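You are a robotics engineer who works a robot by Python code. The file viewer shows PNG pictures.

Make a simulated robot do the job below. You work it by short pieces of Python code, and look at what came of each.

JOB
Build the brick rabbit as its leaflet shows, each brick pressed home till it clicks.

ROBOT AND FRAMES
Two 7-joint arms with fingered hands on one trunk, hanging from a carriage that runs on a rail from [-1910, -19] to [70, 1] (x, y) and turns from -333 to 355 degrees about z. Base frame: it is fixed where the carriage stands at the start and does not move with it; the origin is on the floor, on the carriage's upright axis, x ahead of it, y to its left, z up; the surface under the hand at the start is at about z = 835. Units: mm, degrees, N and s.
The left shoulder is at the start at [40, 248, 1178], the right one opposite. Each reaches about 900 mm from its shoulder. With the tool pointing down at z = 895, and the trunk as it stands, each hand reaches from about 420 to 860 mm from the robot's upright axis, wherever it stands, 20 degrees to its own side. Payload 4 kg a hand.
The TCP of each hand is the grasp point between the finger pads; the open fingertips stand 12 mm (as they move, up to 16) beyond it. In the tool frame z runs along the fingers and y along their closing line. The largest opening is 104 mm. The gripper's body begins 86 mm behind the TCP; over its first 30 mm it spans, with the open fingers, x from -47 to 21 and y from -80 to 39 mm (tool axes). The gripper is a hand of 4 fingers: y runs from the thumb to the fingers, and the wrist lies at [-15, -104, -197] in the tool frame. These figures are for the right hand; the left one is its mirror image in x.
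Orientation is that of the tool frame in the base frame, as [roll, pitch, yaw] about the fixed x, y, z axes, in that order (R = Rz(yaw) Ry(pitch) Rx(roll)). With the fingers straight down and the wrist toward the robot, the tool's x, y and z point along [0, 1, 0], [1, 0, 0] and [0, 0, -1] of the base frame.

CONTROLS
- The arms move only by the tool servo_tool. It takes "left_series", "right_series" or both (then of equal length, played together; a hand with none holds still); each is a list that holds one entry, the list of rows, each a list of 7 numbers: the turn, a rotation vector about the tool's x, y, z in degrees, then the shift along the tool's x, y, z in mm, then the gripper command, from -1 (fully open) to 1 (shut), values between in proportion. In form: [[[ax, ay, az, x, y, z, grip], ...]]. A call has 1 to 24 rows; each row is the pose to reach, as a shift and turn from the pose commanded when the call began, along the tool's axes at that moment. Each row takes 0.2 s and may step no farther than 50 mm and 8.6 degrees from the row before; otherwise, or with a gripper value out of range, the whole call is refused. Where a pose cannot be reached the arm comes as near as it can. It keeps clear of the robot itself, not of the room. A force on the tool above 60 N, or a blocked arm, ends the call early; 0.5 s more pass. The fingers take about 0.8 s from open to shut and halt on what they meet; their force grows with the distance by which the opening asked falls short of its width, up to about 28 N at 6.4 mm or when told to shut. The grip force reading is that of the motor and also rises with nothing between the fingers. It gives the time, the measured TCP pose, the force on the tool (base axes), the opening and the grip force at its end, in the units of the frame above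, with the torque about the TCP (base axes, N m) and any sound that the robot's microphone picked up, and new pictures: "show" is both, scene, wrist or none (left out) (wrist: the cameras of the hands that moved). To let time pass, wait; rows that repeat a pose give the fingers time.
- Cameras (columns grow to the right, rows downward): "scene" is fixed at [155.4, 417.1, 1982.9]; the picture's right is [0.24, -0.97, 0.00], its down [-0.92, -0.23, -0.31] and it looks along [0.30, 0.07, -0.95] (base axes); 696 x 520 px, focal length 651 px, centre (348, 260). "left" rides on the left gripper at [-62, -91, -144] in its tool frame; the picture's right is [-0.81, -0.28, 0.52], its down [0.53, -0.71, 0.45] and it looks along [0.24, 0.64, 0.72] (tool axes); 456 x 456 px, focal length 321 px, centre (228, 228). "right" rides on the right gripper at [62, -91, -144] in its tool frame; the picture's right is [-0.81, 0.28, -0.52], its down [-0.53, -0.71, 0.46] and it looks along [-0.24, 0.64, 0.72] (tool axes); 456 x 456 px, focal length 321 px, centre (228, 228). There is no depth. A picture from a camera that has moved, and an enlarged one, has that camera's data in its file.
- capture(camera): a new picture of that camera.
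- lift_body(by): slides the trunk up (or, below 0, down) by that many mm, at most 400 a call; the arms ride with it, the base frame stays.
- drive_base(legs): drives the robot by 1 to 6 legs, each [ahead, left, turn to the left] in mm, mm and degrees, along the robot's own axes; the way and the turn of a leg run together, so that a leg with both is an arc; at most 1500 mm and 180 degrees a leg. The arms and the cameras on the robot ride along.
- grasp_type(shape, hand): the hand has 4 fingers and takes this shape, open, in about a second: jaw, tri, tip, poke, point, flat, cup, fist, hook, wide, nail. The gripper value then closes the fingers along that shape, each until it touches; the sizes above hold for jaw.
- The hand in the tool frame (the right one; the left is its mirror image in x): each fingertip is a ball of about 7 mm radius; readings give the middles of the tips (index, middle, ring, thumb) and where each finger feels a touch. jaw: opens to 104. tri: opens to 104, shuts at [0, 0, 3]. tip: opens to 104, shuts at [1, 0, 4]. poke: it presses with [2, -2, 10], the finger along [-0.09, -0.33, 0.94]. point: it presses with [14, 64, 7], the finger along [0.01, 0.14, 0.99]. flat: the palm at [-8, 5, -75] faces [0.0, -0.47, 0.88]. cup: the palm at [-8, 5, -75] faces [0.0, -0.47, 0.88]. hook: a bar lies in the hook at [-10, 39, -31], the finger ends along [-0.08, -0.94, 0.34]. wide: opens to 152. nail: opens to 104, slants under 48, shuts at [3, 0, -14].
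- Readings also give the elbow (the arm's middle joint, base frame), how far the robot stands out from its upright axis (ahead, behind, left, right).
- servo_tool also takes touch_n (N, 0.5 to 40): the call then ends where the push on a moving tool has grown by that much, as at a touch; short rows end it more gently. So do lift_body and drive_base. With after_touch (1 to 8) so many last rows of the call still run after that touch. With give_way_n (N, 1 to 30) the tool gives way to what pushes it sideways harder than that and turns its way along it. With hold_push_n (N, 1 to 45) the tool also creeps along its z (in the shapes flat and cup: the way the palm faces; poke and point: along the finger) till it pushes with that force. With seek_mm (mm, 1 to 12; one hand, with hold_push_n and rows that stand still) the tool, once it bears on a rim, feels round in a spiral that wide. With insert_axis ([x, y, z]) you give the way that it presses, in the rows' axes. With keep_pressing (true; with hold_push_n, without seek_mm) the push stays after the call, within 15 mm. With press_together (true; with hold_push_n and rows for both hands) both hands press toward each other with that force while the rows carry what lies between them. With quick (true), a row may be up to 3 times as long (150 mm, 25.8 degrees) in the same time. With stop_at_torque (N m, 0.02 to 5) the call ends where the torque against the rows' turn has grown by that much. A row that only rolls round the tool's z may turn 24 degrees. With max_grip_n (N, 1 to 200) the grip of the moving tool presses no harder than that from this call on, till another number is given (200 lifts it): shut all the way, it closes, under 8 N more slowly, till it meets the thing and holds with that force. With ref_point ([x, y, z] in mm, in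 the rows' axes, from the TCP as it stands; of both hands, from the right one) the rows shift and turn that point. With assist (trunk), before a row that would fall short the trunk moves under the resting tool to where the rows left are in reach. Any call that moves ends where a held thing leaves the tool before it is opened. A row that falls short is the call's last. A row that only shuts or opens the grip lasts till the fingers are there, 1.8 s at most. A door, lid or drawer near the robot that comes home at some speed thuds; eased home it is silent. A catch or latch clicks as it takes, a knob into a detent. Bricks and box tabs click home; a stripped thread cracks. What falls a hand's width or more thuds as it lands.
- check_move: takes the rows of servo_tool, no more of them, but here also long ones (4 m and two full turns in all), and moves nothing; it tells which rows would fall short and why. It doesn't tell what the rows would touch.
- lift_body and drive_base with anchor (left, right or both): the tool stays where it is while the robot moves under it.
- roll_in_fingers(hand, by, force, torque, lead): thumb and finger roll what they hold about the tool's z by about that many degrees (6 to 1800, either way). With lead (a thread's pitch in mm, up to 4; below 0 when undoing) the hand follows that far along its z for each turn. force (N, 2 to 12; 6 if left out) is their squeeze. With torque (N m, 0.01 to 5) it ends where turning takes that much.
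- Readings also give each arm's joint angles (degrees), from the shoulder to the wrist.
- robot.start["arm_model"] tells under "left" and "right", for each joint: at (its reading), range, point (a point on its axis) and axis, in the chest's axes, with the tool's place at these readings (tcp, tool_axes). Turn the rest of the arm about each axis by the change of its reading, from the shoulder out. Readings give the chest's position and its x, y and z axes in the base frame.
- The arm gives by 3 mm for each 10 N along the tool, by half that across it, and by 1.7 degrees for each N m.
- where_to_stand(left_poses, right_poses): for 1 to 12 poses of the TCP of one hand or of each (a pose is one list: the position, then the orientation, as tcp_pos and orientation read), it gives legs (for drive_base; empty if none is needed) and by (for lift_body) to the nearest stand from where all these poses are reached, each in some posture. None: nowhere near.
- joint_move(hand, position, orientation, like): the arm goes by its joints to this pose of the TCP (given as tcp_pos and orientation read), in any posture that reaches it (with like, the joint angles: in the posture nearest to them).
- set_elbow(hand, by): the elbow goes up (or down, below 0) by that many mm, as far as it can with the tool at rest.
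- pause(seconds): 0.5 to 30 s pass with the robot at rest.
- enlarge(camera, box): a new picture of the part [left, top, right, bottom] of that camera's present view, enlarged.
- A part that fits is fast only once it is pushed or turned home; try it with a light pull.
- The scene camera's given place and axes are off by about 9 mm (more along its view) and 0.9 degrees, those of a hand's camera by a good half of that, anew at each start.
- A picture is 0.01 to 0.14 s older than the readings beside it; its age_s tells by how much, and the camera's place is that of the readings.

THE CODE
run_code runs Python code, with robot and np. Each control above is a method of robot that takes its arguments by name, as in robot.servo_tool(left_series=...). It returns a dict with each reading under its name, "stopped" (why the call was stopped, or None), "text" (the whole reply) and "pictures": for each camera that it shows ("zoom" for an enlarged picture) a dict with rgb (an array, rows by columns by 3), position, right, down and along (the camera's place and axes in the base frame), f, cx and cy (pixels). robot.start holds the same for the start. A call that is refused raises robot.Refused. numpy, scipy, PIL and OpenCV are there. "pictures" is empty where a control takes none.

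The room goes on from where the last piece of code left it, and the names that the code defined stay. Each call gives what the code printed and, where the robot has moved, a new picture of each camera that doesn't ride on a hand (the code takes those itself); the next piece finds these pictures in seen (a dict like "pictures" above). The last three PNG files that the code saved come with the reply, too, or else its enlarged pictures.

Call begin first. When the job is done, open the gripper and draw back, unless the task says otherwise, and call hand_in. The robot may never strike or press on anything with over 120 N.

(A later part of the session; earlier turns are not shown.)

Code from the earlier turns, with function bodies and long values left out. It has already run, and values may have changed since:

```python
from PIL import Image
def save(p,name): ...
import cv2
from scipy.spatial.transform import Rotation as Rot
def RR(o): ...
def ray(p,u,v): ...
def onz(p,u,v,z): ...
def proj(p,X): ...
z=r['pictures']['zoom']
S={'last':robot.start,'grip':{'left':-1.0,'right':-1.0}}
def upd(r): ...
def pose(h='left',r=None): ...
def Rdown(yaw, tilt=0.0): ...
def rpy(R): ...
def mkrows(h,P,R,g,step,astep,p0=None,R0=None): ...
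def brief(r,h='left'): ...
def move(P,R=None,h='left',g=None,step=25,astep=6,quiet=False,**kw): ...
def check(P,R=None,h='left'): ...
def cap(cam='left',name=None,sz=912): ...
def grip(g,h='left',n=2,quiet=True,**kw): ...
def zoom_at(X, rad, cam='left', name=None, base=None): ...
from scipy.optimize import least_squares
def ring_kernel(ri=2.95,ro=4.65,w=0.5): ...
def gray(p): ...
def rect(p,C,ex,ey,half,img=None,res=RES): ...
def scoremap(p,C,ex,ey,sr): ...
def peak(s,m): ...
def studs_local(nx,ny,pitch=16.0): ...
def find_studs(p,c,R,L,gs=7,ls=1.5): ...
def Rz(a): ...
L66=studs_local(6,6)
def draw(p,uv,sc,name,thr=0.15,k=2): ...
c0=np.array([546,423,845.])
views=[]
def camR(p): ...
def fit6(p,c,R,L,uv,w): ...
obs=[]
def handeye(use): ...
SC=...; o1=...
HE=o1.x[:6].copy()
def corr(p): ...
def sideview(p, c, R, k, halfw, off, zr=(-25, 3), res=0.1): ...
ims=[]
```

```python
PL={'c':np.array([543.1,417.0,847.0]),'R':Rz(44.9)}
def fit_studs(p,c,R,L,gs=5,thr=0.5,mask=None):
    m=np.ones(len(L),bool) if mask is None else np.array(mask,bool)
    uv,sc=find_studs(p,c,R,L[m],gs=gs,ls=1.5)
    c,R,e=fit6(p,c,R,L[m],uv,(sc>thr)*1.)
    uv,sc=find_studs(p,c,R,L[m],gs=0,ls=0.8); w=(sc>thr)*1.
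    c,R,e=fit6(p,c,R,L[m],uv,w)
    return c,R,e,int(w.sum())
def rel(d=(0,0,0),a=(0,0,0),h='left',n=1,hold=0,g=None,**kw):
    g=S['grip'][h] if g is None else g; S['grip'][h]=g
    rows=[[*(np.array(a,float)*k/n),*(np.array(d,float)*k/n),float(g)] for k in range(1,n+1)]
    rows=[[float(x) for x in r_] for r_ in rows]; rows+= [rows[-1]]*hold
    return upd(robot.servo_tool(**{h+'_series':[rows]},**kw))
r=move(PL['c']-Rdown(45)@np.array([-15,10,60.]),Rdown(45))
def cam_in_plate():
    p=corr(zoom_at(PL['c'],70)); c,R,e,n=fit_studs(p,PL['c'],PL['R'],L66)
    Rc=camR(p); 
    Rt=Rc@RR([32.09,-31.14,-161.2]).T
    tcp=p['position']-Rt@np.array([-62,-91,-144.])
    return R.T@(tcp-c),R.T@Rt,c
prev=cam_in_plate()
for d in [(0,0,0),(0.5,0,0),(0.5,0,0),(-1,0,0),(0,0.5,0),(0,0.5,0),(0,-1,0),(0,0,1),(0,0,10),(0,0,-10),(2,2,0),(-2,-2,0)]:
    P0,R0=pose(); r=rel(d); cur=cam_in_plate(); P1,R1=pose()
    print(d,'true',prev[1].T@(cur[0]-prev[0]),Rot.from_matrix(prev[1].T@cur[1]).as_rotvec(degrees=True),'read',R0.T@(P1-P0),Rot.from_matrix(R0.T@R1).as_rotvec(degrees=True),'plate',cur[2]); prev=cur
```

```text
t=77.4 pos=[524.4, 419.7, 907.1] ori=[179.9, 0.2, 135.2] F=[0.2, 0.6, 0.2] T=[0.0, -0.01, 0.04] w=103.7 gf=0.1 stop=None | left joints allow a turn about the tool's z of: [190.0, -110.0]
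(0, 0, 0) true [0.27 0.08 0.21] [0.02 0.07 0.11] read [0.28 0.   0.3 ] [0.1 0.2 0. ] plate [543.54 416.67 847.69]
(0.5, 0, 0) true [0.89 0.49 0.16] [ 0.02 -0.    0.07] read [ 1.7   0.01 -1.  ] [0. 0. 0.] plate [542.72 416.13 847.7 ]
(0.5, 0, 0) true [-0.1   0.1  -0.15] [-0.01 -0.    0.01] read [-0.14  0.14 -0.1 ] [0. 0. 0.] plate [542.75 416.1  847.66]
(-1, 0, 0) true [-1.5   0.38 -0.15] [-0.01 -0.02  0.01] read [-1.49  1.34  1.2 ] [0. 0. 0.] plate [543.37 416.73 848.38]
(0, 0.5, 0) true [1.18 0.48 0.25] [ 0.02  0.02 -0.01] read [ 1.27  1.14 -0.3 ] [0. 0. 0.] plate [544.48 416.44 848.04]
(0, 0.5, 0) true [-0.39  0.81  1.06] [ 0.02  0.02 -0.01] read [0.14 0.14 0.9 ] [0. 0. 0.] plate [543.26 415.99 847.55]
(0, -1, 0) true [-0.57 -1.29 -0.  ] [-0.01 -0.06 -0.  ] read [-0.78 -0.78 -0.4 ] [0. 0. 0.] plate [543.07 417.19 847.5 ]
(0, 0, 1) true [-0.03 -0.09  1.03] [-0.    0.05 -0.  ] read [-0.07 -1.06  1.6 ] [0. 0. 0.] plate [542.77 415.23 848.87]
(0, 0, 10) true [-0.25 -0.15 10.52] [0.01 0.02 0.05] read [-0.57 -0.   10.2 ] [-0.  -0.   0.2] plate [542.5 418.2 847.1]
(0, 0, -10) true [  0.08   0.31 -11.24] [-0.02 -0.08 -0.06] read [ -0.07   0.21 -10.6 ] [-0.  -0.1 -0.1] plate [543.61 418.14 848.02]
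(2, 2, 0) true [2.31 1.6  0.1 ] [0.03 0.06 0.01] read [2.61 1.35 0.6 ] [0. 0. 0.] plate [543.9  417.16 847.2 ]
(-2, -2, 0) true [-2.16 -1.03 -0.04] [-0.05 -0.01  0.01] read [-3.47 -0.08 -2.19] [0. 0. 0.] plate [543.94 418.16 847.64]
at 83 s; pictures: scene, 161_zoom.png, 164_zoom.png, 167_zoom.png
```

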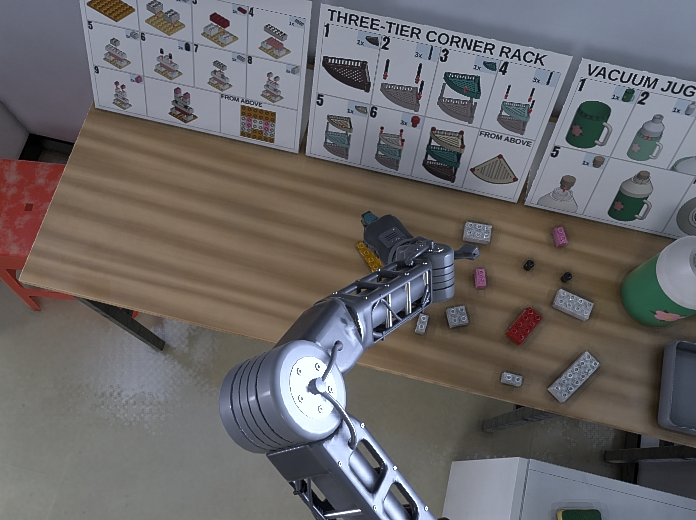

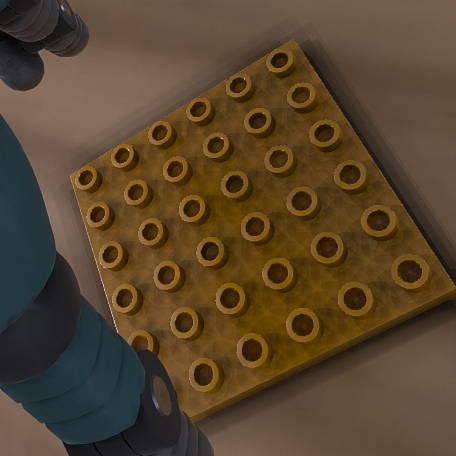

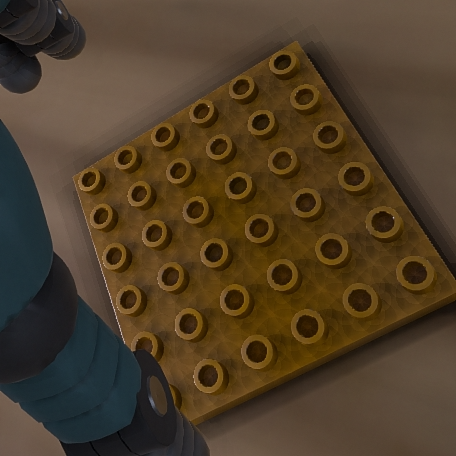

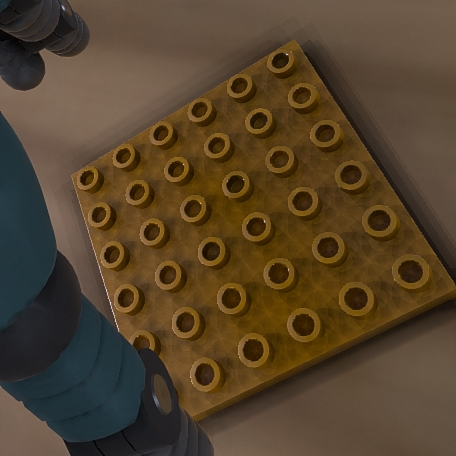

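```python
r=move([500,540,905],Rdown(10))
r=grip(0.2)
r=move([500,540,862],Rdown(10))
for k in range(2):
    r=rel((0,0,22),n=11,touch_n=2.0); brief(r)
    r=upd(robot.pause(seconds=0.6)); brief(r); print(r['left_fingertips'])
    p=cap(); Rt=camR(p)@RR([32.09,-31.14,-161.2]).T; print('pic tcp',p['position']-Rt@np.array([-62,-91,-144.]))
    r=rel((0,0,-12),n=2)
r=move([500,540,920],Rdown(10))
```

```text
t=85.1 pos=[499.7, 540.9, 907.6] ori=[-180.0, 0.1, 99.8] F=[-0.5, 0.7, -0.7] T=[0.0, 0.02, 0.01] w=103.7 gf=0.1 stop=None | left joints allow a turn about the tool's z of: [0.0, 0.0]
t=87.7 pos=[500.0, 538.2, 861.6] ori=[-179.9, 0.1, 99.8] F=[-0.2, 0.7, 0.5] T=[-0.02, -0.03, -0.02] w=41.4 gf=0.1 stop=None | left joints allow a turn about the tool's z of: [0.0, -140.0]
t=89.7 pos=[497.8, 540.4, 846.6] ori=[-179.9, 0.1, 99.8] F=[-0.6, -0.6, 0.4] T=[0.02, 0.02, 0.01] w=42.3 gf=0.0 stop=stopped in row 8 (left hand): the force on the tool changed by as much as was asked; the commanded pose now lies on the row's line, as far along as the tool got | left_touch: [-, -, -, [-3.5, -33.3, 11.7]] | left joints allow a turn about the tool's z of: [90.0, -130.0] | stopped in row 8 (left hand): the force on the tool changed by as much as was asked; the commanded pose now lies on the row's line, as far along as the tool got
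t=90.3 pos=[497.8, 540.3, 846.6] ori=[-180.0, 0.1, 99.8] F=[0.1, 0.7, 0.4] T=[-0.01, 0.02, -0.02] w=42.7 gf=0.0 stop=None | left_touch: [-, -, -, [-3.8, -33.1, 12.4]]
[[-8.7, 28.4, 4.3], [8.4, 28.0, 3.8], [25.0, -7.0, -55.1], [-0.9, -28.9, 2.8]]
pic tcp [498.08 540.43 847.05]
t=93.3 pos=[499.1, 539.9, 847.4] ori=[180.0, -0.1, 100.0] F=[0.4, -1.3, 0.8] T=[-0.06, 0.02, 0.0] w=42.7 gf=0.0 stop=stopped in row 8 (left hand): the force on the tool changed by as much as was asked; the commanded pose now lies on the row's line, as far along as the tool got | left_touch: [-, -, -, [-4.2, -32.0, 12.4]] | left joints allow a turn about the tool's z of: [0.0, -130.0] | stopped in row 8 (left hand): the force on the tool changed by as much as was asked; the commanded pose now lies on the row's line, as far along as the tool got
t=94.0 pos=[499.0, 539.8, 847.4] ori=[180.0, -0.1, 100.0] F=[-0.3, -0.2, -0.9] T=[-0.01, 0.02, 0.0] w=42.7 gf=0.1 stop=None | left_touch: [-, -, -, [-3.7, -31.9, 13.0]]
[[-8.7, 28.4, 4.3], [9.1, 28.2, 3.9], [25.0, -7.0, -55.1], [-0.9, -28.9, 2.8]]
pic tcp [498.46 539.46 846.76]
t=95.8 pos=[498.2, 537.5, 918.9] ori=[180.0, -0.2, 100.0] F=[0.5, 0.1, 0.0] T=[0.0, 0.02, -0.02] w=42.7 gf=0.0 stop=None | left joints allow a turn about the tool's z of: [0.0, 0.0]
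at 96 s; pictures: scene
```

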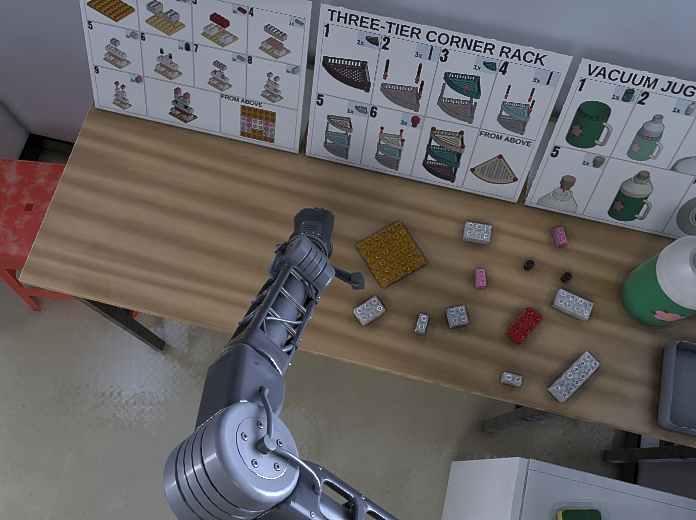

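```python
data=[]
for p,uv,w,c,R in obs:
    Rc=camR(p); data.append(((p['position'],Rc),Rc.T@(c-p['position']),Rc.T@R))
def f(x):
    Rx=Rot.from_rotvec(x[3:6],degrees=True).as_matrix(); c=np.r_[x[6:8],845.8]; Rp=Rz(x[8]); res=[]
    for (Pb,Rb),cc,Rcc in data:
        res+=list(Pb+Rb@(x[:3]+Rx@cc)-c); res+=list(3*Rot.from_matrix(Rb@Rx@Rcc@Rp.T).as_rotvec(degrees=True))
    return np.array(res)
o=least_squares(f,np.r_[np.zeros(6),546,418,44.7]); print(o.x,o.fun.reshape(-1,6).std(0))
HE=o.x[:6].copy(); PL={'c':np.r_[o.x[6:8],845.8],'R':Rz(o.x[8])}
RNOM=RR([32.09,-31.14,-161.2]); TNOM=np.array([-62,-91,-144.])
RCT=RNOM@Rot.from_rotvec(HE[3:],degrees=True).as_matrix(); TCT=TNOM+RNOM@HE[:3]; print(TCT)
def tool_of(p):  # tool pose implied by a corrected picture
    Rt=camR(p)@RCT.T; return p['position']-Rt@TCT,Rt
ZT=835.0; HB=19.2; HS=4.5
raw={'w23a':((2,3),(53,273),(87,250),(76,270.5)),'w23b':((2,3),(325,62),(366,69),(344,75.5)),'pinkA':((1,2),(350,180),(353,200),(351.5,190)),'pinkB':((1,2),(547,76),(554,95),(550.5,85.5)),
'bl1':((1,1),(474,157),(474,100),(474,157)),'bl2':((1,1),(567,187),(567,100),(567,187)),'w24':((4,2),(555,232),(617,260),(583,255.5)),'red':((4,2),(474,278),(432,324),(462,308.5)),
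'w26':((6,2),(616,388),(540,466),(586.5,435)),'w22':((2,2),(282,276),(286,297),(294.5,284.5)),'w12a':((1,2),(208,293),(203,314),(205.5,303.5)),'w12b':((1,2),(419,439),(441,444),(430,441.5))}
off=PL['c']-np.mean([onz(z,u,v,845.8) for u,v in [(146,62),(55,114),(111,202),(202,150)]],0); print(off)
B={}
for k,(n,a,b,c) in raw.items():
    d=onz(z,*b,858.7)-onz(z,*a,858.7); ang=np.degrees(np.arctan2(d[1],d[0]))
    # local y = closing line (model j).  yaw = direction of local y
    yaw=ang if n[1]>=n[0] else ang+90
    yaw=(yaw+90)%180-90
    B[k]={'n':n,'c':onz(z,*c,858.7)+off,'yaw':yaw}
    print(k,n,B[k]['c'],round(yaw,1),round(np.linalg.norm(d),1))
```

```text
[  0.13   2.78  -2.9    0.1    0.04  -0.48 543.11 417.08  44.94] [0.38 0.53 0.37 0.16 0.17 0.13]
[ -61.33  -94.89 -144.77]
[  0.57 -14.83   0.  ]
w23a (2, 3) [427.44 429.89 858.7 ] -41.3 29.8
w23b (2, 3) [620.45 271.35 858.7 ] -86.4 30.7
pinkA (1, 2) [534.45 249.76 858.7 ] 18.7 15.2
pinkB (1, 2) [649.93 121.32 858.7 ] 27.9 15.4
bl1 (1, 1) [581.01 167.47 858.7 ] 9.2 44.4
bl2 (1, 1) [574.8   98.24 858.7 ] 8.2 67.4
w24 (4, 2) [526.63  79.8  858.7 ] -12.0 47.1
red (4, 2) [467.2  157.69 858.7 ] 59.7 46.6
w26 (6, 2) [399.83  59.55 858.7 ] 56.8 79.5
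w22 (2, 2) [455.39 276.37 858.7 ] 21.9 15.4
w12a (1, 2) [426.44 335.04 858.7 ] -1.0 15.7
w12b (1, 2) [369.03 163.97 858.7 ] -88.8 15.3
at 96 s; pictures: none, as the robot has not moved
```

```python
def fitd(p,c,R,L,uv,w,dof):
    idx={'xy':[0,1],'planar':[0,1,5],'planarz':[0,1,2,5],'xyz':[0,1,2],'full':[0,1,2,3,4,5]}[dof]
    def un(y):
        x=np.zeros(6); x[idx]=y; return c+R@x[:3],R@Rot.from_rotvec(x[3:],degrees=True).as_matrix()
    def f(y):
        cc,Rr=un(y); return ((proj(p,cc+L@Rr.T)-uv)*w[:,None]).ravel()
    o=least_squares(f,np.zeros(len(idx)),loss='soft_l1',f_scale=0.3)
    e=o.fun.reshape(-1,2)[w>0]
    return (*un(o.x),float(np.sqrt((e**2).sum(1).mean())) if len(e) else 99)
def fit_obj(p,c,R,L,dof='planar',gs=6,ls=2.0,rel_thr=0.55,thr=0.25):
    uv,sc=find_studs(p,c,R,L,gs=gs,ls=ls); w=(sc>max(thr,rel_thr*sc.max()))*1.
    c,R,e=fitd(p,c,R,L,uv,w,dof)
    uv,sc=find_studs(p,c,R,L,gs=0,ls=1.0); w=(sc>max(thr,rel_thr*sc.max()))*1.
    c,R,e=fitd(p,c,R,L,uv,w,dof)
    return dict(c=c,R=R,e=e,n=int(w.sum()),uv=uv,sc=sc,w=w)
def wire(im,p,c,R,n,k=2,col=(0,255,0),h=HB,round_=False):
    def ln(X,closed=False):
        uv=proj(p,c+np.array(X)@R.T)*k-.5
        cv2.polylines(im,[np.round(uv*16).astype(np.int32)],closed,col,1,cv2.LINE_AA,4)
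    a,b=n[0]*8-.1,n[1]*8-.1; t=np.linspace(0,2*np.pi,33)
    if round_:
        for zz in (-HS,-HS-h): ln(np.c_[a*np.cos(t),a*np.sin(t),t*0+zz])
    else:
        for zz in (-HS,-HS-h): ln([[a,b,zz],[-a,b,zz],[-a,-b,zz],[a,-b,zz]],True)
        for sx in (1,-1):
            for sy in (1,-1): ln([[sx*a,sy*b,-HS],[sx*a,sy*b,-HS-h]])
    for s in studs_local(*n): ln(s+np.c_[4.65*np.cos(t),4.65*np.sin(t),t*0])
    return im
def big(p,k=2): return cv2.resize(p['rgb'],None,fx=k,fy=k,interpolation=cv2.INTER_CUBIC)
def yaw_of(R): return float(np.degrees(np.arctan2(-R[0,1],R[1,1])))   # rotation of local x / local y
def brickR(yaw): return Rz(yaw-90)     # local y along 'yaw'
def dirn(R): return float(np.degrees(np.arctan2(R[1,1],R[0,1])))
def look_brick(k,name='a.png',dof='planar',gs=6):
    b=B[k]; L=studs_local(*b['n']); rad=8*np.hypot(*b['n'])+14
    p=corr(zoom_at(b['c']-[0,0,8],rad))
    f=fit_obj(p,b['c'],brickR(b['yaw']),L,dof if len(L)>1 else 'xy',gs=gs)
    print(k,f['c'],'yaw %.2f'%dirn(f['R']),'e %.2f'%f['e'],f['n'],f['sc'])
    Image.fromarray(wire(big(p),p,f['c'],f['R'],b['n'],round_=len(L)==1)).save(name)
    return p,f
def hover(k,q=(-20,10,50)):
    b=B[k]; R=Rdown(b['yaw']); P=b['c']-R@np.array(q,float)
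    return P,R
r=grip(-0.6)
P,R=hover('w23a'); print(P,check(P,R))
r=move(P,R)
p,f=look_brick('w23a',dof='planarz')
print(r['left_joint angles'],r['left_elbow'])
```

```text
[433.12 451.51 908.7 ] every row is in reach
left fingertips at the last pose, as now bent (base frame): [[465.0, 414.0, 906.0], [476.0, 428.0, 906.0], [446.0, 476.0, 965.0], [397.0, 485.0, 907.0]]
t=98.9 pos=[433.2, 451.0, 909.9] ori=[-179.9, 0.1, 48.5] F=[-0.7, -0.6, 0.3] T=[-0.02, 0.01, -0.01] w=82.2 gf=0.1 stop=None | left joints allow a turn about the tool's z of: [150.0, -20.0]
w23a [424.05 432.24 859.02] yaw -41.92 e 0.06 6 [0.98 0.94 0.89 0.91 0.96 0.86]
[20.6, 103.9, -41.0, 110.4, 125.0, -37.8, -48.1] [40.4, 568.4, 1240.3]
at 99 s; pictures: scene, a.png
```

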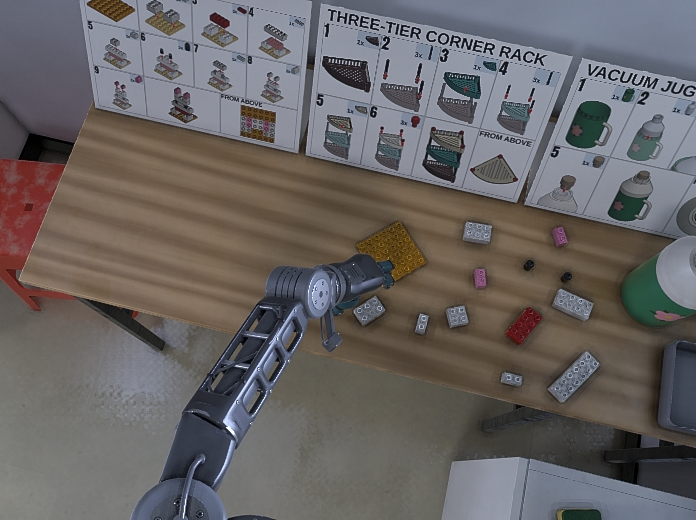

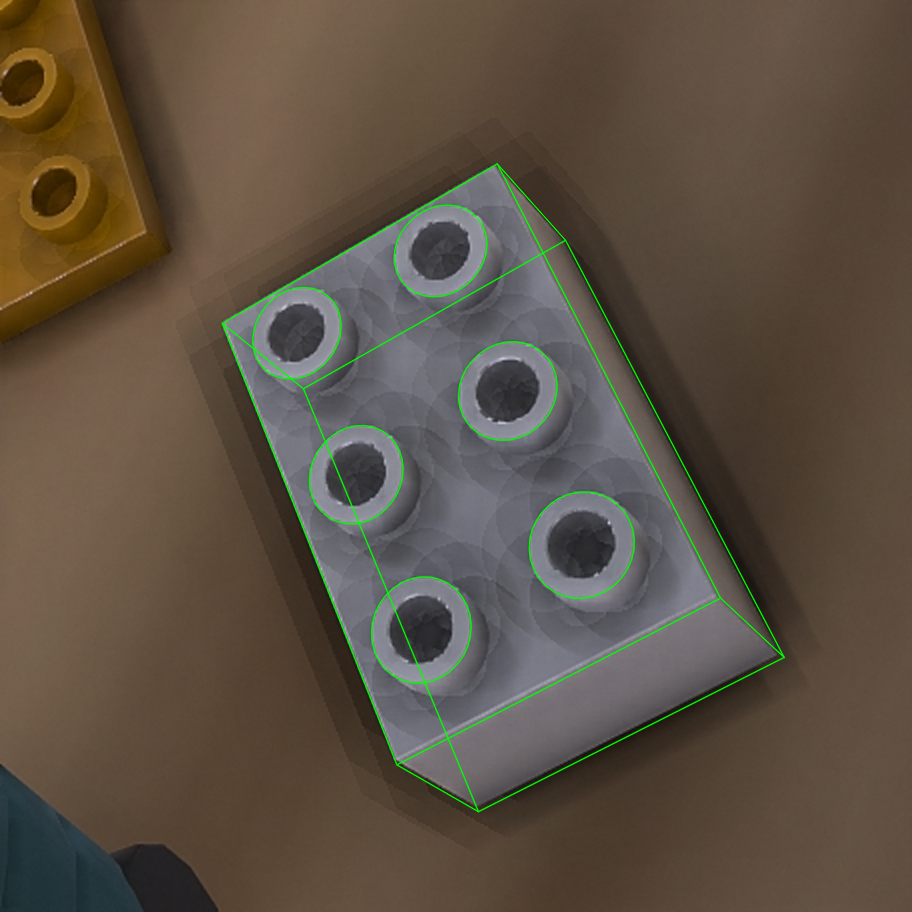

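```python
def gw(w): return float(np.clip(1-w/52.,-1,1))
def move_from(p,P,R,g=None,step=20,astep=5,**kw):
    g=S['grip']['left'] if g is None else g; S['grip']['left']=g
    p0,R0=tool_of(p); rows=mkrows('left',P,R,g,step,astep,p0,R0)
    return upd(robot.servo_tool(left_series=[rows],**kw))
GZ=6.2   # TCP this far under the stud tops when gripping (= 17.5 over the brick's bottom)
def in_tool(p,f):
    P,Rt=tool_of(p); return Rt.T@(f['c']-P),Rt.T@f['R']
B['w23a'].update(c=np.r_[f['c'][:2],858.7],yaw=dirn(f['R']))
r=move_from(p,f['c']+[0,0,20],Rdown(dirn(f['R'])),g=gw(66)); brief(r)
p,f=look_brick('w23a',dof='planarz'); print(in_tool(p,f)[0])
r=move_from(p,f['c']-[0,0,GZ],Rdown(dirn(f['R'])),step=7,touch_n=4); brief(r)
p,f=look_brick('w23a','b.png',dof='planarz'); print(in_tool(p,f)[0]); print(r['left_fingertips'])
cap('left','c.png');
```

```text
t=99.8 pos=[425.8, 432.6, 877.7] ori=[179.9, -0.2, 48.5] F=[-0.4, 0.2, 0.0] T=[0.0, 0.0, 0.01] w=59.1 gf=0.0 stop=None | left joints allow a turn about the tool's z of: [160.0, -10.0]
w23a [423.94 432.09 858.18] yaw -41.92 e 0.14 6 [0.54 0.85 0.7  0.77 0.89 0.87]
[-0.38 -0.52 18.98]
t=101.4 pos=[427.4, 434.6, 854.0] ori=[-179.8, 0.2, 48.1] F=[0.4, -0.7, 0.0] T=[0.0, 0.01, -0.03] w=65.9 gf=0.1 stop=None | left joints allow a turn about the tool's z of: [160.0, -10.0]
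w23a [424.59 432.37 858.63] yaw -41.81 e 0.18 6 [0.81 0.7  0.56 0.79 0.78 0.83]
[-1.99  0.87 -4.98]
[[-7.0, 40.3, 3.3], [7.8, 39.2, 3.5], [25.1, -6.8, -55.1], [0.2, -41.2, 2.8]]
at 101 s; pictures: scene, a.png, b.png, c.png
```

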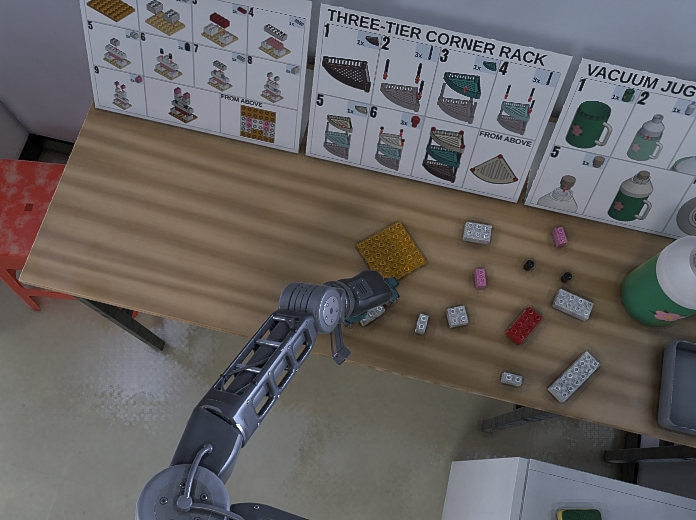

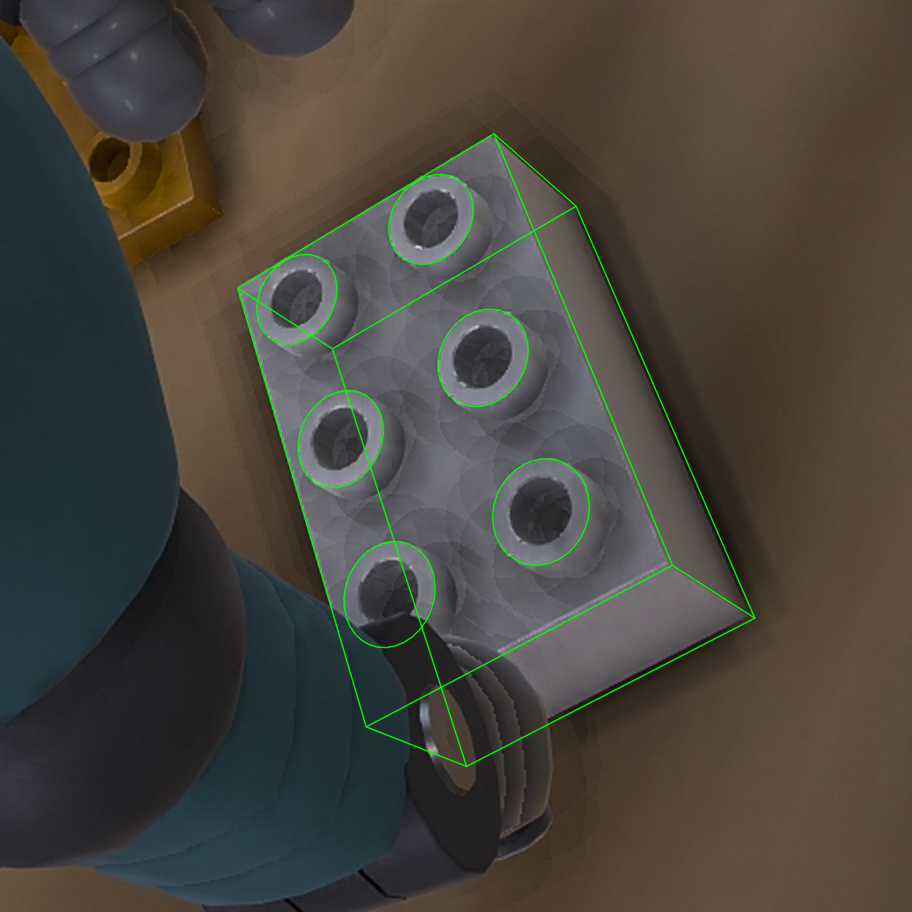

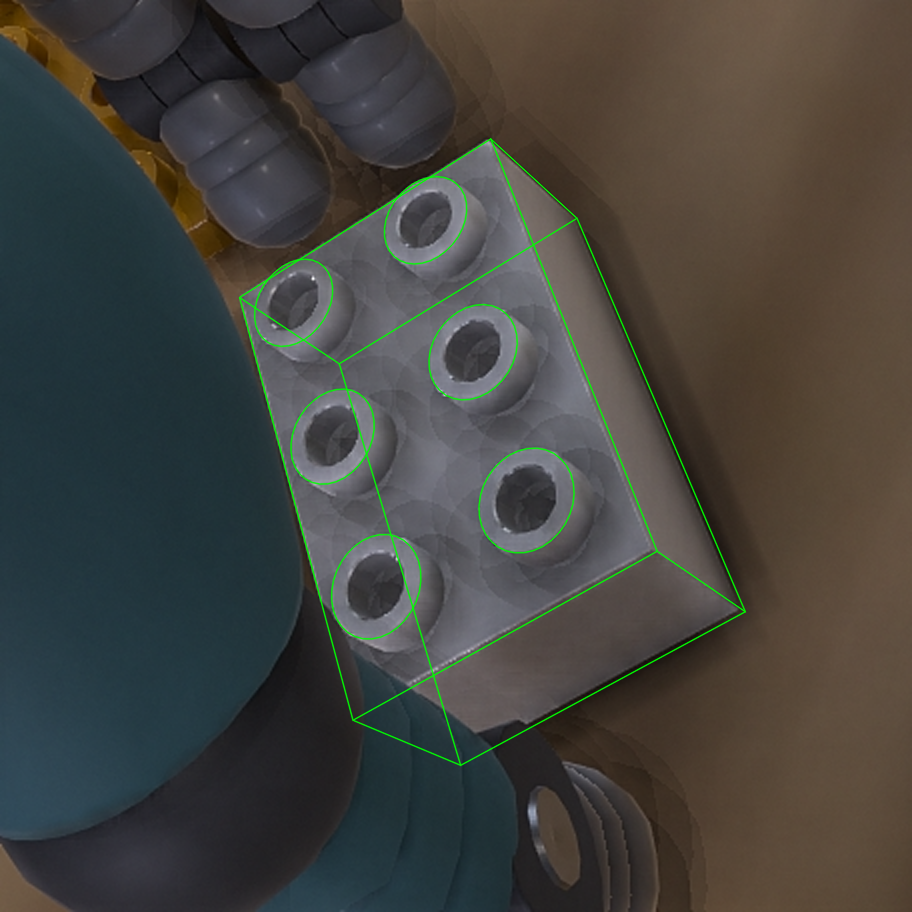

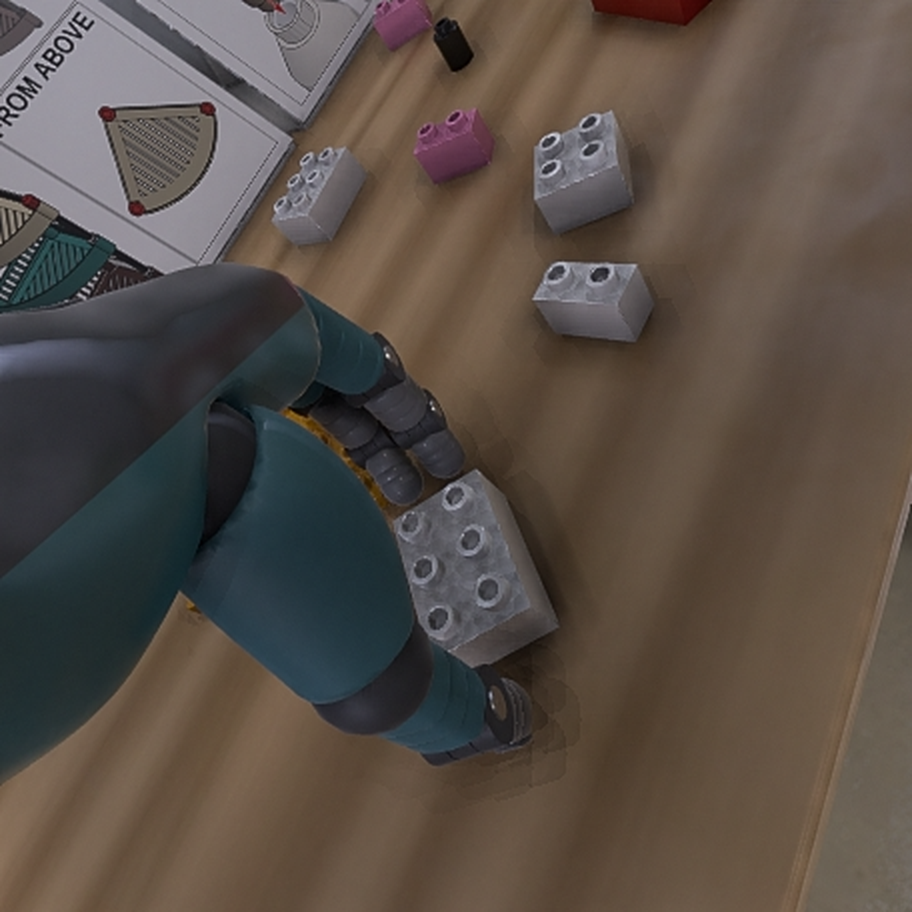

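```python
r=move_from(p,f['c']-[0,0,GZ],Rdown(dirn(f['R']))); brief(r)
p,f=look_brick('w23a','a.png',dof='planarz',gs=3); print(in_tool(p,f)[0])
r=grip(1,n=3); brief(r); print(r['left_fingertips'])
r=rel((0,0,-40),n=4); brief(r); print(r['left_fingertips'])
def held(n,c_t,R_t,name=None,dof='full',gs=4,rad=None,L=None):
    # pose of the held brick in the tool frame
    L=studs_local(*n) if L is None else L
    P,Rt=pose(); p=corr(zoom_at(P+Rt@(c_t+[0,0,8]),rad or 8*np.hypot(*n)+12)); P,Rt=tool_of(p)
    f=fit_obj(p,P+Rt@c_t,Rt@R_t,L,dof,gs=gs)
    ct,Rb=in_tool(p,f)
    print('held',ct,'tilt',Rot.from_matrix(Rb@RB0.T).as_rotvec(degrees=True),'e %.2f'%f['e'],f['sc'])
    if name: Image.fromarray(wire(big(p),p,f['c'],f['R'],n,round_=len(L)==1)).save(name)
    return ct,Rb
RB0=Rdown(0).T@brickR(0)
ct,Rb=held((2,3),in_tool(p,f)[0],RB0,'b.png')
```

```text
t=102.0 pos=[425.2, 431.1, 852.5] ori=[179.9, -0.2, 48.2] F=[-0.2, 1.0, -0.9] T=[-0.01, 0.0, -0.05] w=65.9 gf=0.1 stop=None | left joints allow a turn about the tool's z of: [160.0, -10.0]
w23a [424.11 431.11 859.01] yaw -41.92 e 0.14 5 [0.35 0.47 0.49 0.76 0.77 0.77]
[ 1.09  0.24 -6.13]
t=103.7 pos=[425.6, 431.4, 852.8] ori=[179.9, -0.2, 48.2] F=[-0.4, 0.7, 1.1] T=[-0.04, 0.02, 0.01] w=37.4 gf=27.6 stop=None | left_touch: [[-7.7, 23.1, 4.4], [9.2, 22.2, 4.1], -, [-0.6, -25.5, 3.6]] | left joints allow a turn about the tool's z of: [160.0, -10.0]
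[[-7.5, 26.8, 4.2], [9.0, 27.2, 3.9], [25.3, -7.1, -60.7], [-0.5, -29.3, 2.9]]
t=104.9 pos=[424.4, 432.0, 894.4] ori=[179.9, -0.2, 48.2] F=[0.5, 0.0, -0.5] T=[0.03, 0.0, 0.0] w=37.5 gf=27.9 stop=None | left_touch: [[-8.2, 21.4, 4.2], [8.5, 21.4, 4.9], -, [0.1, -24.8, 3.4]] | left joints allow a turn about the tool's z of: [160.0, -20.0]
[[-8.1, 26.1, 4.5], [9.0, 27.2, 3.9], [24.4, -4.8, -65.3], [-0.5, -29.3, 2.9]]
held [ 1.49 -1.83 -5.42] tilt [-0.14  0.32 -0.2 ] e 0.08 [0.12 0.63 0.62 0.87 0.9  0.9 ]
at 105 s; pictures: scene, a.png, b.png
```

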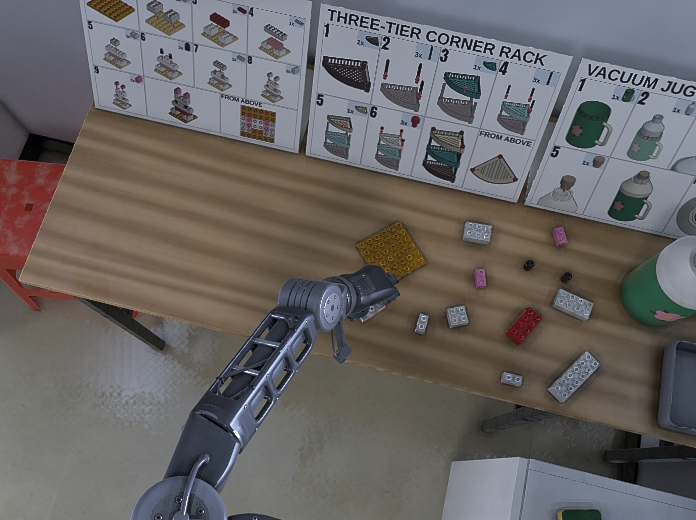

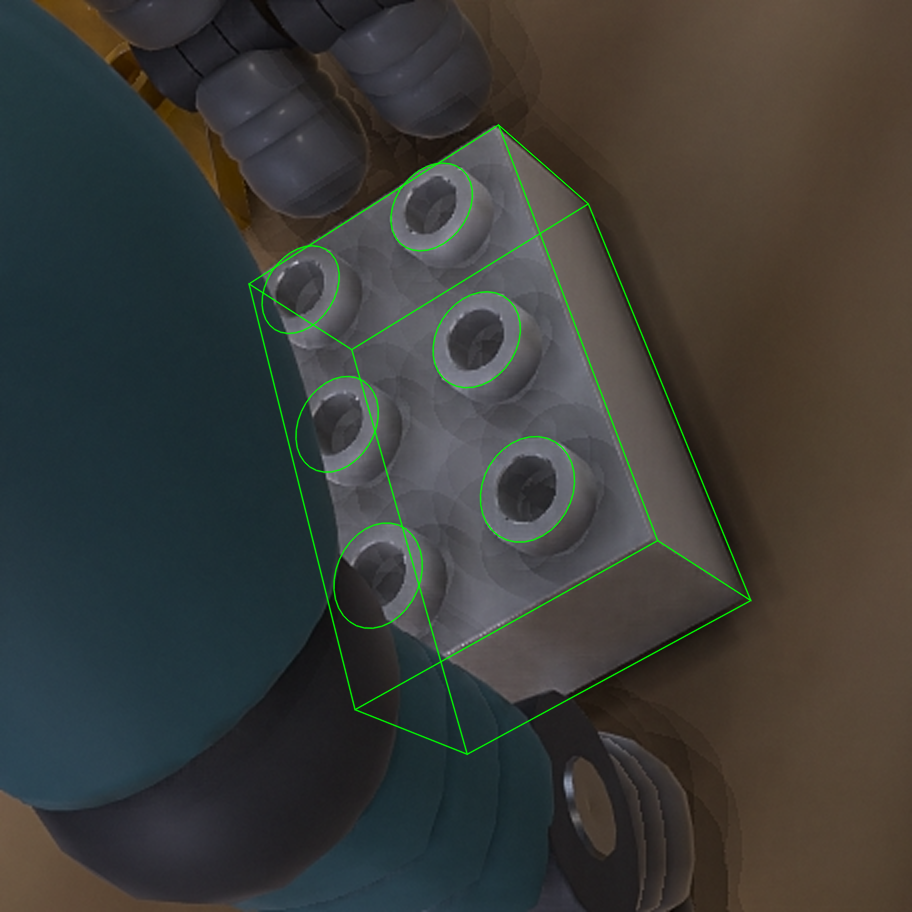

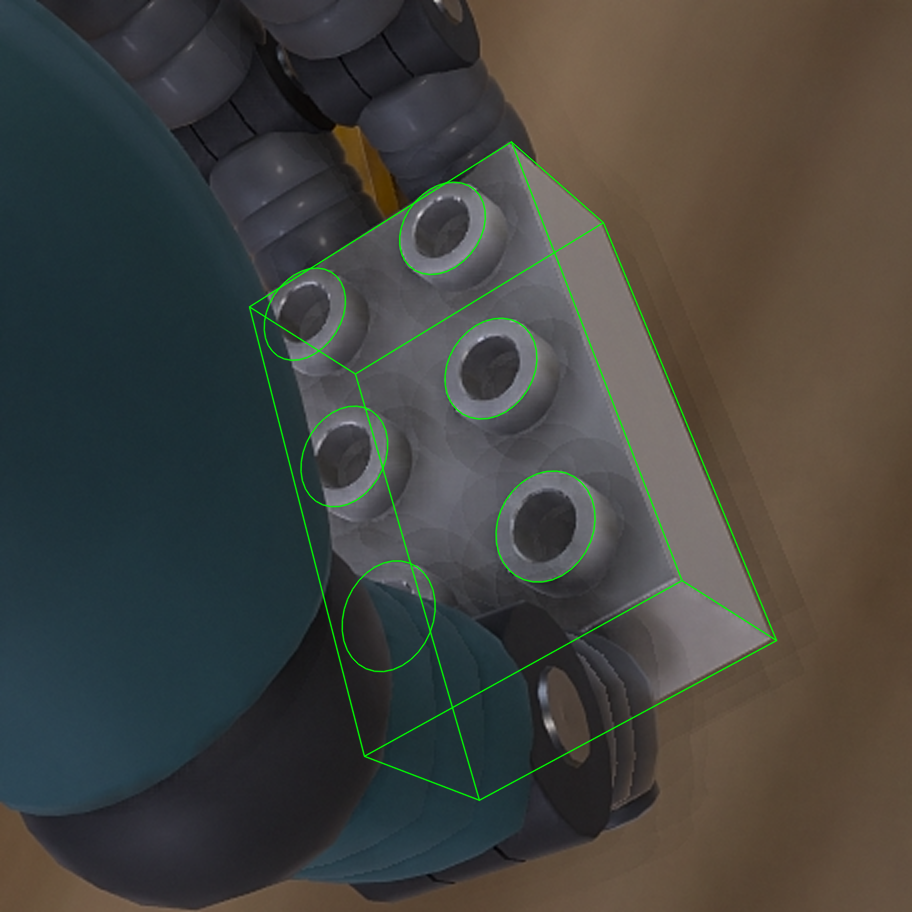

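```python
AS={'c':PL['c'].copy(),'R':brickR(44.94)}
# name: (i0,j0,nx,ny,level)
PLAN={'w23a':(0,1,2,3,1),'w23b':(4,1,2,3,1),'red':(1,2,4,2,2),'w26':(0,2,6,2,3),'w22':(2,2,2,2,4),'bl1':(1,2,1,1,4),'bl2':(4,2,1,1,4),'w24':(1,2,4,2,5),
      'w12a':(1,2,1,2,6),'w12b':(4,2,1,2,6),'pinkA':(1,2,1,2,7),'pinkB':(4,2,1,2,7)}
DONE=[]
def centre(k):
    i,j,nx,ny,l=PLAN[k]; return np.array([(i+(nx-1)/2-2.5)*16,(j+(ny-1)/2-2.5)*16,l*HB])
def asm_studs(done):
    items=[(0,0,6,6,0)]+[PLAN[k] for k in done]; occ=set()
    for i,j,nx,ny,l in items:
        occ|={(a,b,l) for a in range(i,i+nx) for b in range(j,j+ny)}
    return np.array([[(a-2.5)*16,(b-2.5)*16,l*HB] for a,b,l in sorted(occ) if (a,b,l+1) not in occ])
def hit_box(o,X,c,R,n):
    lo=np.array([-n[0]*8,-n[1]*8,-HS-HB]); hi=np.array([n[0]*8,n[1]*8,-HS+0.0])
    a=(X-c)@R; d=(o-c)@R-a
    with np.errstate(divide='ignore',invalid='ignore'):
        t1=(lo-a)/d; t2=(hi-a)/d
    tn=np.minimum(t1,t2).max(-1); tf=np.maximum(t1,t2).min(-1)
    return (tf>np.maximum(tn,1e-3))&(tn<1)
def visible(p,done,heldp=None):
    L=asm_studs(done); t=np.linspace(0,2*np.pi,8,endpoint=False); ring=np.c_[4*np.cos(t),4*np.sin(t),0*t]
    X=AS['c']+(L[:,None]+ring[None])@AS['R'].T; bad=np.zeros(X.shape[:2],bool)
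    for k in done: bad|=hit_box(p['position'],X,AS['c']+AS['R']@centre(k),AS['R'],PLAN[k][2:4])
    if heldp:
        P,Rt=tool_of(p); ct,Rb,n=heldp; bad|=hit_box(p['position'],X,P+Rt@ct,Rt@Rb,n)
    uv=proj(p,X); H,W=p['rgb'].shape[:2]; bad|=(uv<3).any(-1)|(uv>W-3).any(-1)
    return L[~bad.any(1)]
def fit_asm(p,done,heldp=None,gs=3,dof='planarz'):
    L=visible(p,done,heldp)
    f=fit_obj(p,AS['c'],AS['R'],L,dof,gs=gs,ls=1.3,rel_thr=0.55,thr=0.4)
    # drop outliers and refit
    err=np.linalg.norm(proj(p,f['c']+L@f['R'].T)-f['uv'],axis=1); w=f['w']*(err<max(0.5,2.5*np.median(err[f['w']>0])))
    c,R,e=fitd(p,f['c'],f['R'],L,f['uv'],w,dof); f.update(c=c,R=R,e=e,n=int(w.sum()),w=w,L=L); return f
def look_asm(done,heldp=None,name=None,at=None,rad=70,gs=3,tgt=None):
    at=AS['c'] if at is None else at
    p=corr(zoom_at(at,rad)); f=fit_asm(p,done,heldp,gs)
    print('asm',f['c'],'yaw %.2f e %.2f n %d'%(dirn(f['R']),f['e'],f['n']))
    if name:
        im=draw(p,f['uv'],f['w'],None,thr=.5)
        if tgt: wire(im,p,f['c']+f['R']@centre(tgt),f['R'],PLAN[tgt][2:4],col=(255,255,0),round_=tgt[:2]=='bl')
        if heldp:
            P,Rt=tool_of(p); wire(im,p,P+Rt@heldp[0],Rt@heldp[1],heldp[2],col=(0,255,255),round_=heldp[2]==(1,1))
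        Image.fromarray(im).save(name)
    return p,f
def tool_for(k,ac,aR,ct,Rb,up):
    Rt=aR@Rb.T; return ac+aR@(centre(k)+[0,0,up])-Rt@ct,Rt
def offs(k,p,f,ct,Rb):
    # where the held brick's bottom centre is against its seat, model axes
    P,Rt=tool_of(p); bot=np.array([0,0,-HS-HB])
    d=f['R'].T@(P+Rt@(ct+Rb@bot)-f['c'])-(centre(k)+bot); a=Rot.from_matrix(f['R'].T@Rt@Rb).as_rotvec(degrees=True)
    return d,a
k='w23a'
P,R=tool_for(k,AS['c'],AS['R'],ct,Rb,30)
print(check(P,R))
r=move(P,R)
ct,Rb=held((2,3),ct,Rb,'b.png',gs=2)
p,f=look_asm(DONE,(ct,Rb,(2,3)),'a.png',tgt=k); print(offs(k,p,f,ct,Rb))
```

```text
every row is in reach
left fingertips at the last pose, as now bent (base frame): [[543.0, 446.0, 884.0], [532.0, 459.0, 883.0], [498.0, 449.0, 953.0], [498.0, 413.0, 885.0]]
t=108.3 pos=[520.4, 432.9, 886.3] ori=[-179.6, 0.5, 134.2] F=[-0.1, 0.7, -0.4] T=[0.0, 0.01, 0.01] w=36.8 gf=28.0 stop=None | left_touch: [[-7.5, 22.1, 4.5], [9.6, 21.5, 4.1], -, [0.9, -24.7, 3.2]] | left joints allow a turn about the tool's z of: [230.0, -100.0]
held [ 1.84 -1.99 -4.05] tilt [ 0.82 -1.24 -0.08] e 0.08 [0.   0.99 1.19 0.95 0.93 1.14]
asm [543.37 416.72 845.41] yaw 44.93 e 0.06 n 26
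(array([ 2.25, -0.47, 25.36]), array([-1.26, -1.91, -0.59]))
at 108 s; pictures: scene, b.png, a.png
```

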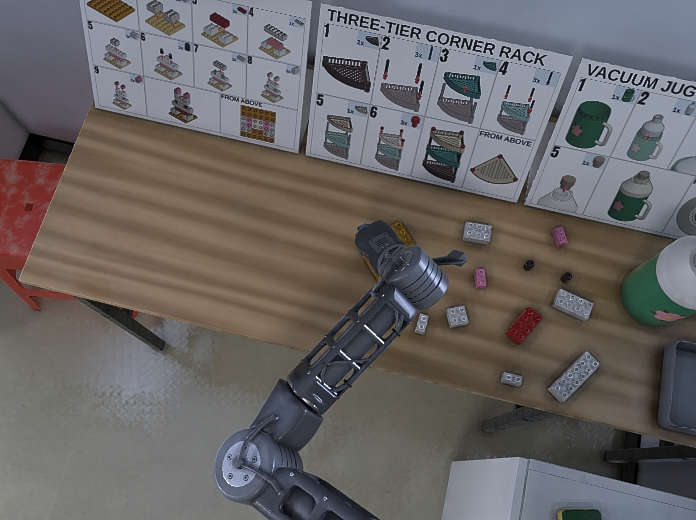

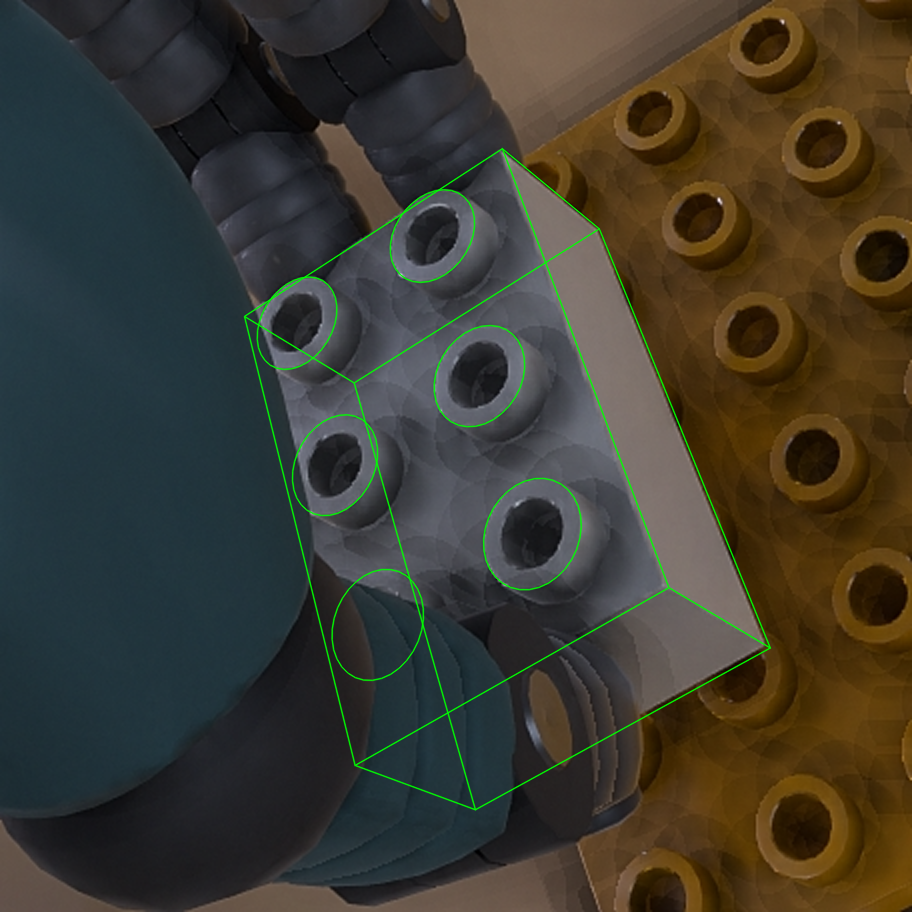

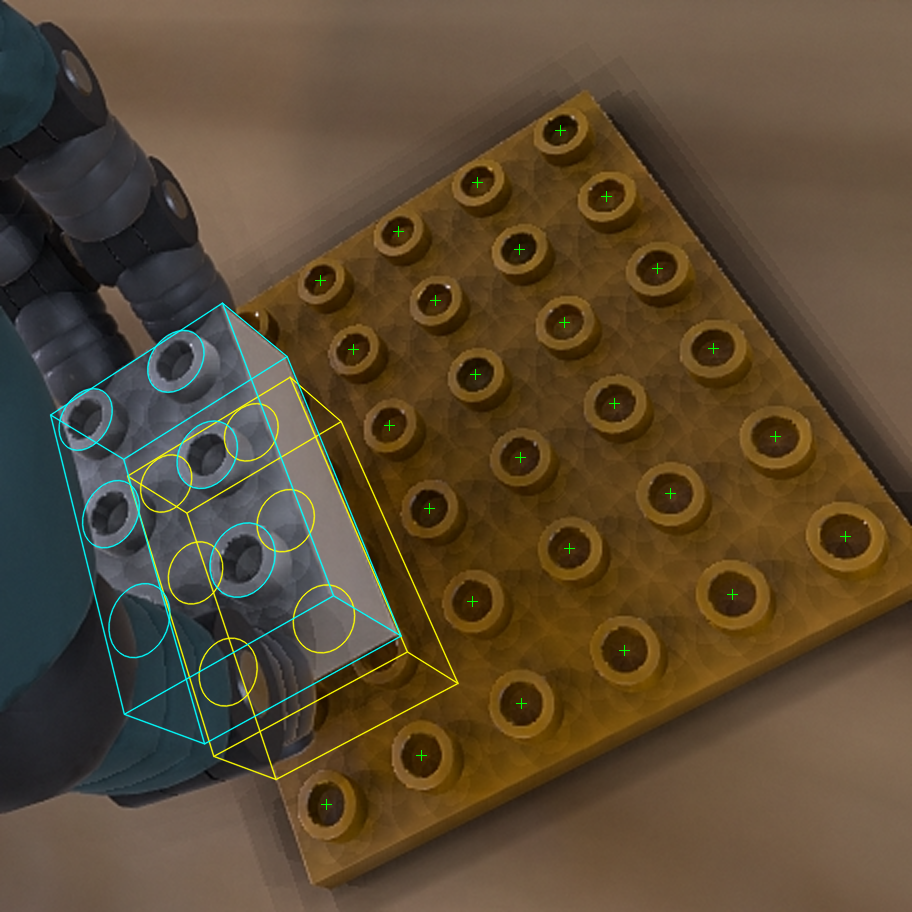

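```python
def align(k,ct,Rb,up=7.5,tol=0.45,tries=5,dof='full',first=None):
    n=tuple(PLAN[k][2:4])
    for it in range(tries+1):
        ct,Rb=held(n,ct,Rb,'b.png',gs=1.5,dof=dof)
        at=AS['c']+AS['R']@(centre(k)*[0.5,0.5,0.6])
        p,f=look_asm(DONE,(ct,Rb,n),'a.png',at=at,tgt=k,gs=2)
        d,a=offs(k,p,f,ct,Rb); print('  off',d,'ang',a)
        if (np.hypot(*d[:2])<tol and abs(d[2]-up)<1.6 and np.abs(a).max()<0.7) or it==tries: break
        P,R=tool_for(k,f['c'],f['R'],ct,Rb,up)
        r=move_from(p,P,R,step=8,astep=3)
        if r['stopped']: brief(r); break
    return ct,Rb,p,f
ct,Rb,p,f=align(k,ct,Rb)
brief(S['last'])
```

```text
held [ 1.83 -1.98 -4.08] tilt [ 0.83 -1.18 -0.06] e 0.09 [0.08 0.98 1.22 0.92 0.96 1.13]
asm [543.39 416.72 845.39] yaw 44.93 e 0.08 n 25
  off [ 2.22 -0.48 25.39] ang [-1.27 -1.85 -0.61]
held [ 1.66 -2.27 -4.42] tilt [ 1.1  -1.37  1.58] e 0.08 [0.   0.85 1.15 0.91 0.94 1.16]
asm [544.36 416.69 846.42] yaw 45.02 e 0.12 n 23
  off [-0.7  -0.7   7.92] ang [-0.18  0.16 -1.56]
held [ 1.53 -2.24 -4.26] tilt [ 0.93 -1.2   0.76] e 0.06 [0.1  0.82 1.19 0.89 0.89 1.08]
asm [544.   416.85 845.53] yaw 45.13 e 0.18 n 24
  off [0.77 0.13 7.52] ang [ 0.51 -0.03  0.68]
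held [ 1.58 -2.18 -4.16] tilt [ 0.95 -1.19  0.71] e 0.09 [0.   0.9  1.2  0.91 0.88 1.1 ]
asm [543.25 415.97 847.12] yaw 45.03 e 0.12 n 22
  off [-0.01 -0.4   7.69] ang [-0.3  -0.18  0.32]
t=110.5 pos=[519.2, 433.9, 868.1] ori=[179.3, -1.2, 136.0] F=[-0.1, 0.3, -0.9] T=[-0.01, 0.01, 0.01] w=36.5 gf=27.7 stop=None | left_touch: [[-8.7, 22.1, 3.3], [8.8, 21.9, 3.6], -, [0.2, -25.1, 3.4]] | left joints allow a turn about the tool's z of: [230.0, -100.0]
at 111 s; pictures: scene, b.png, a.png
```

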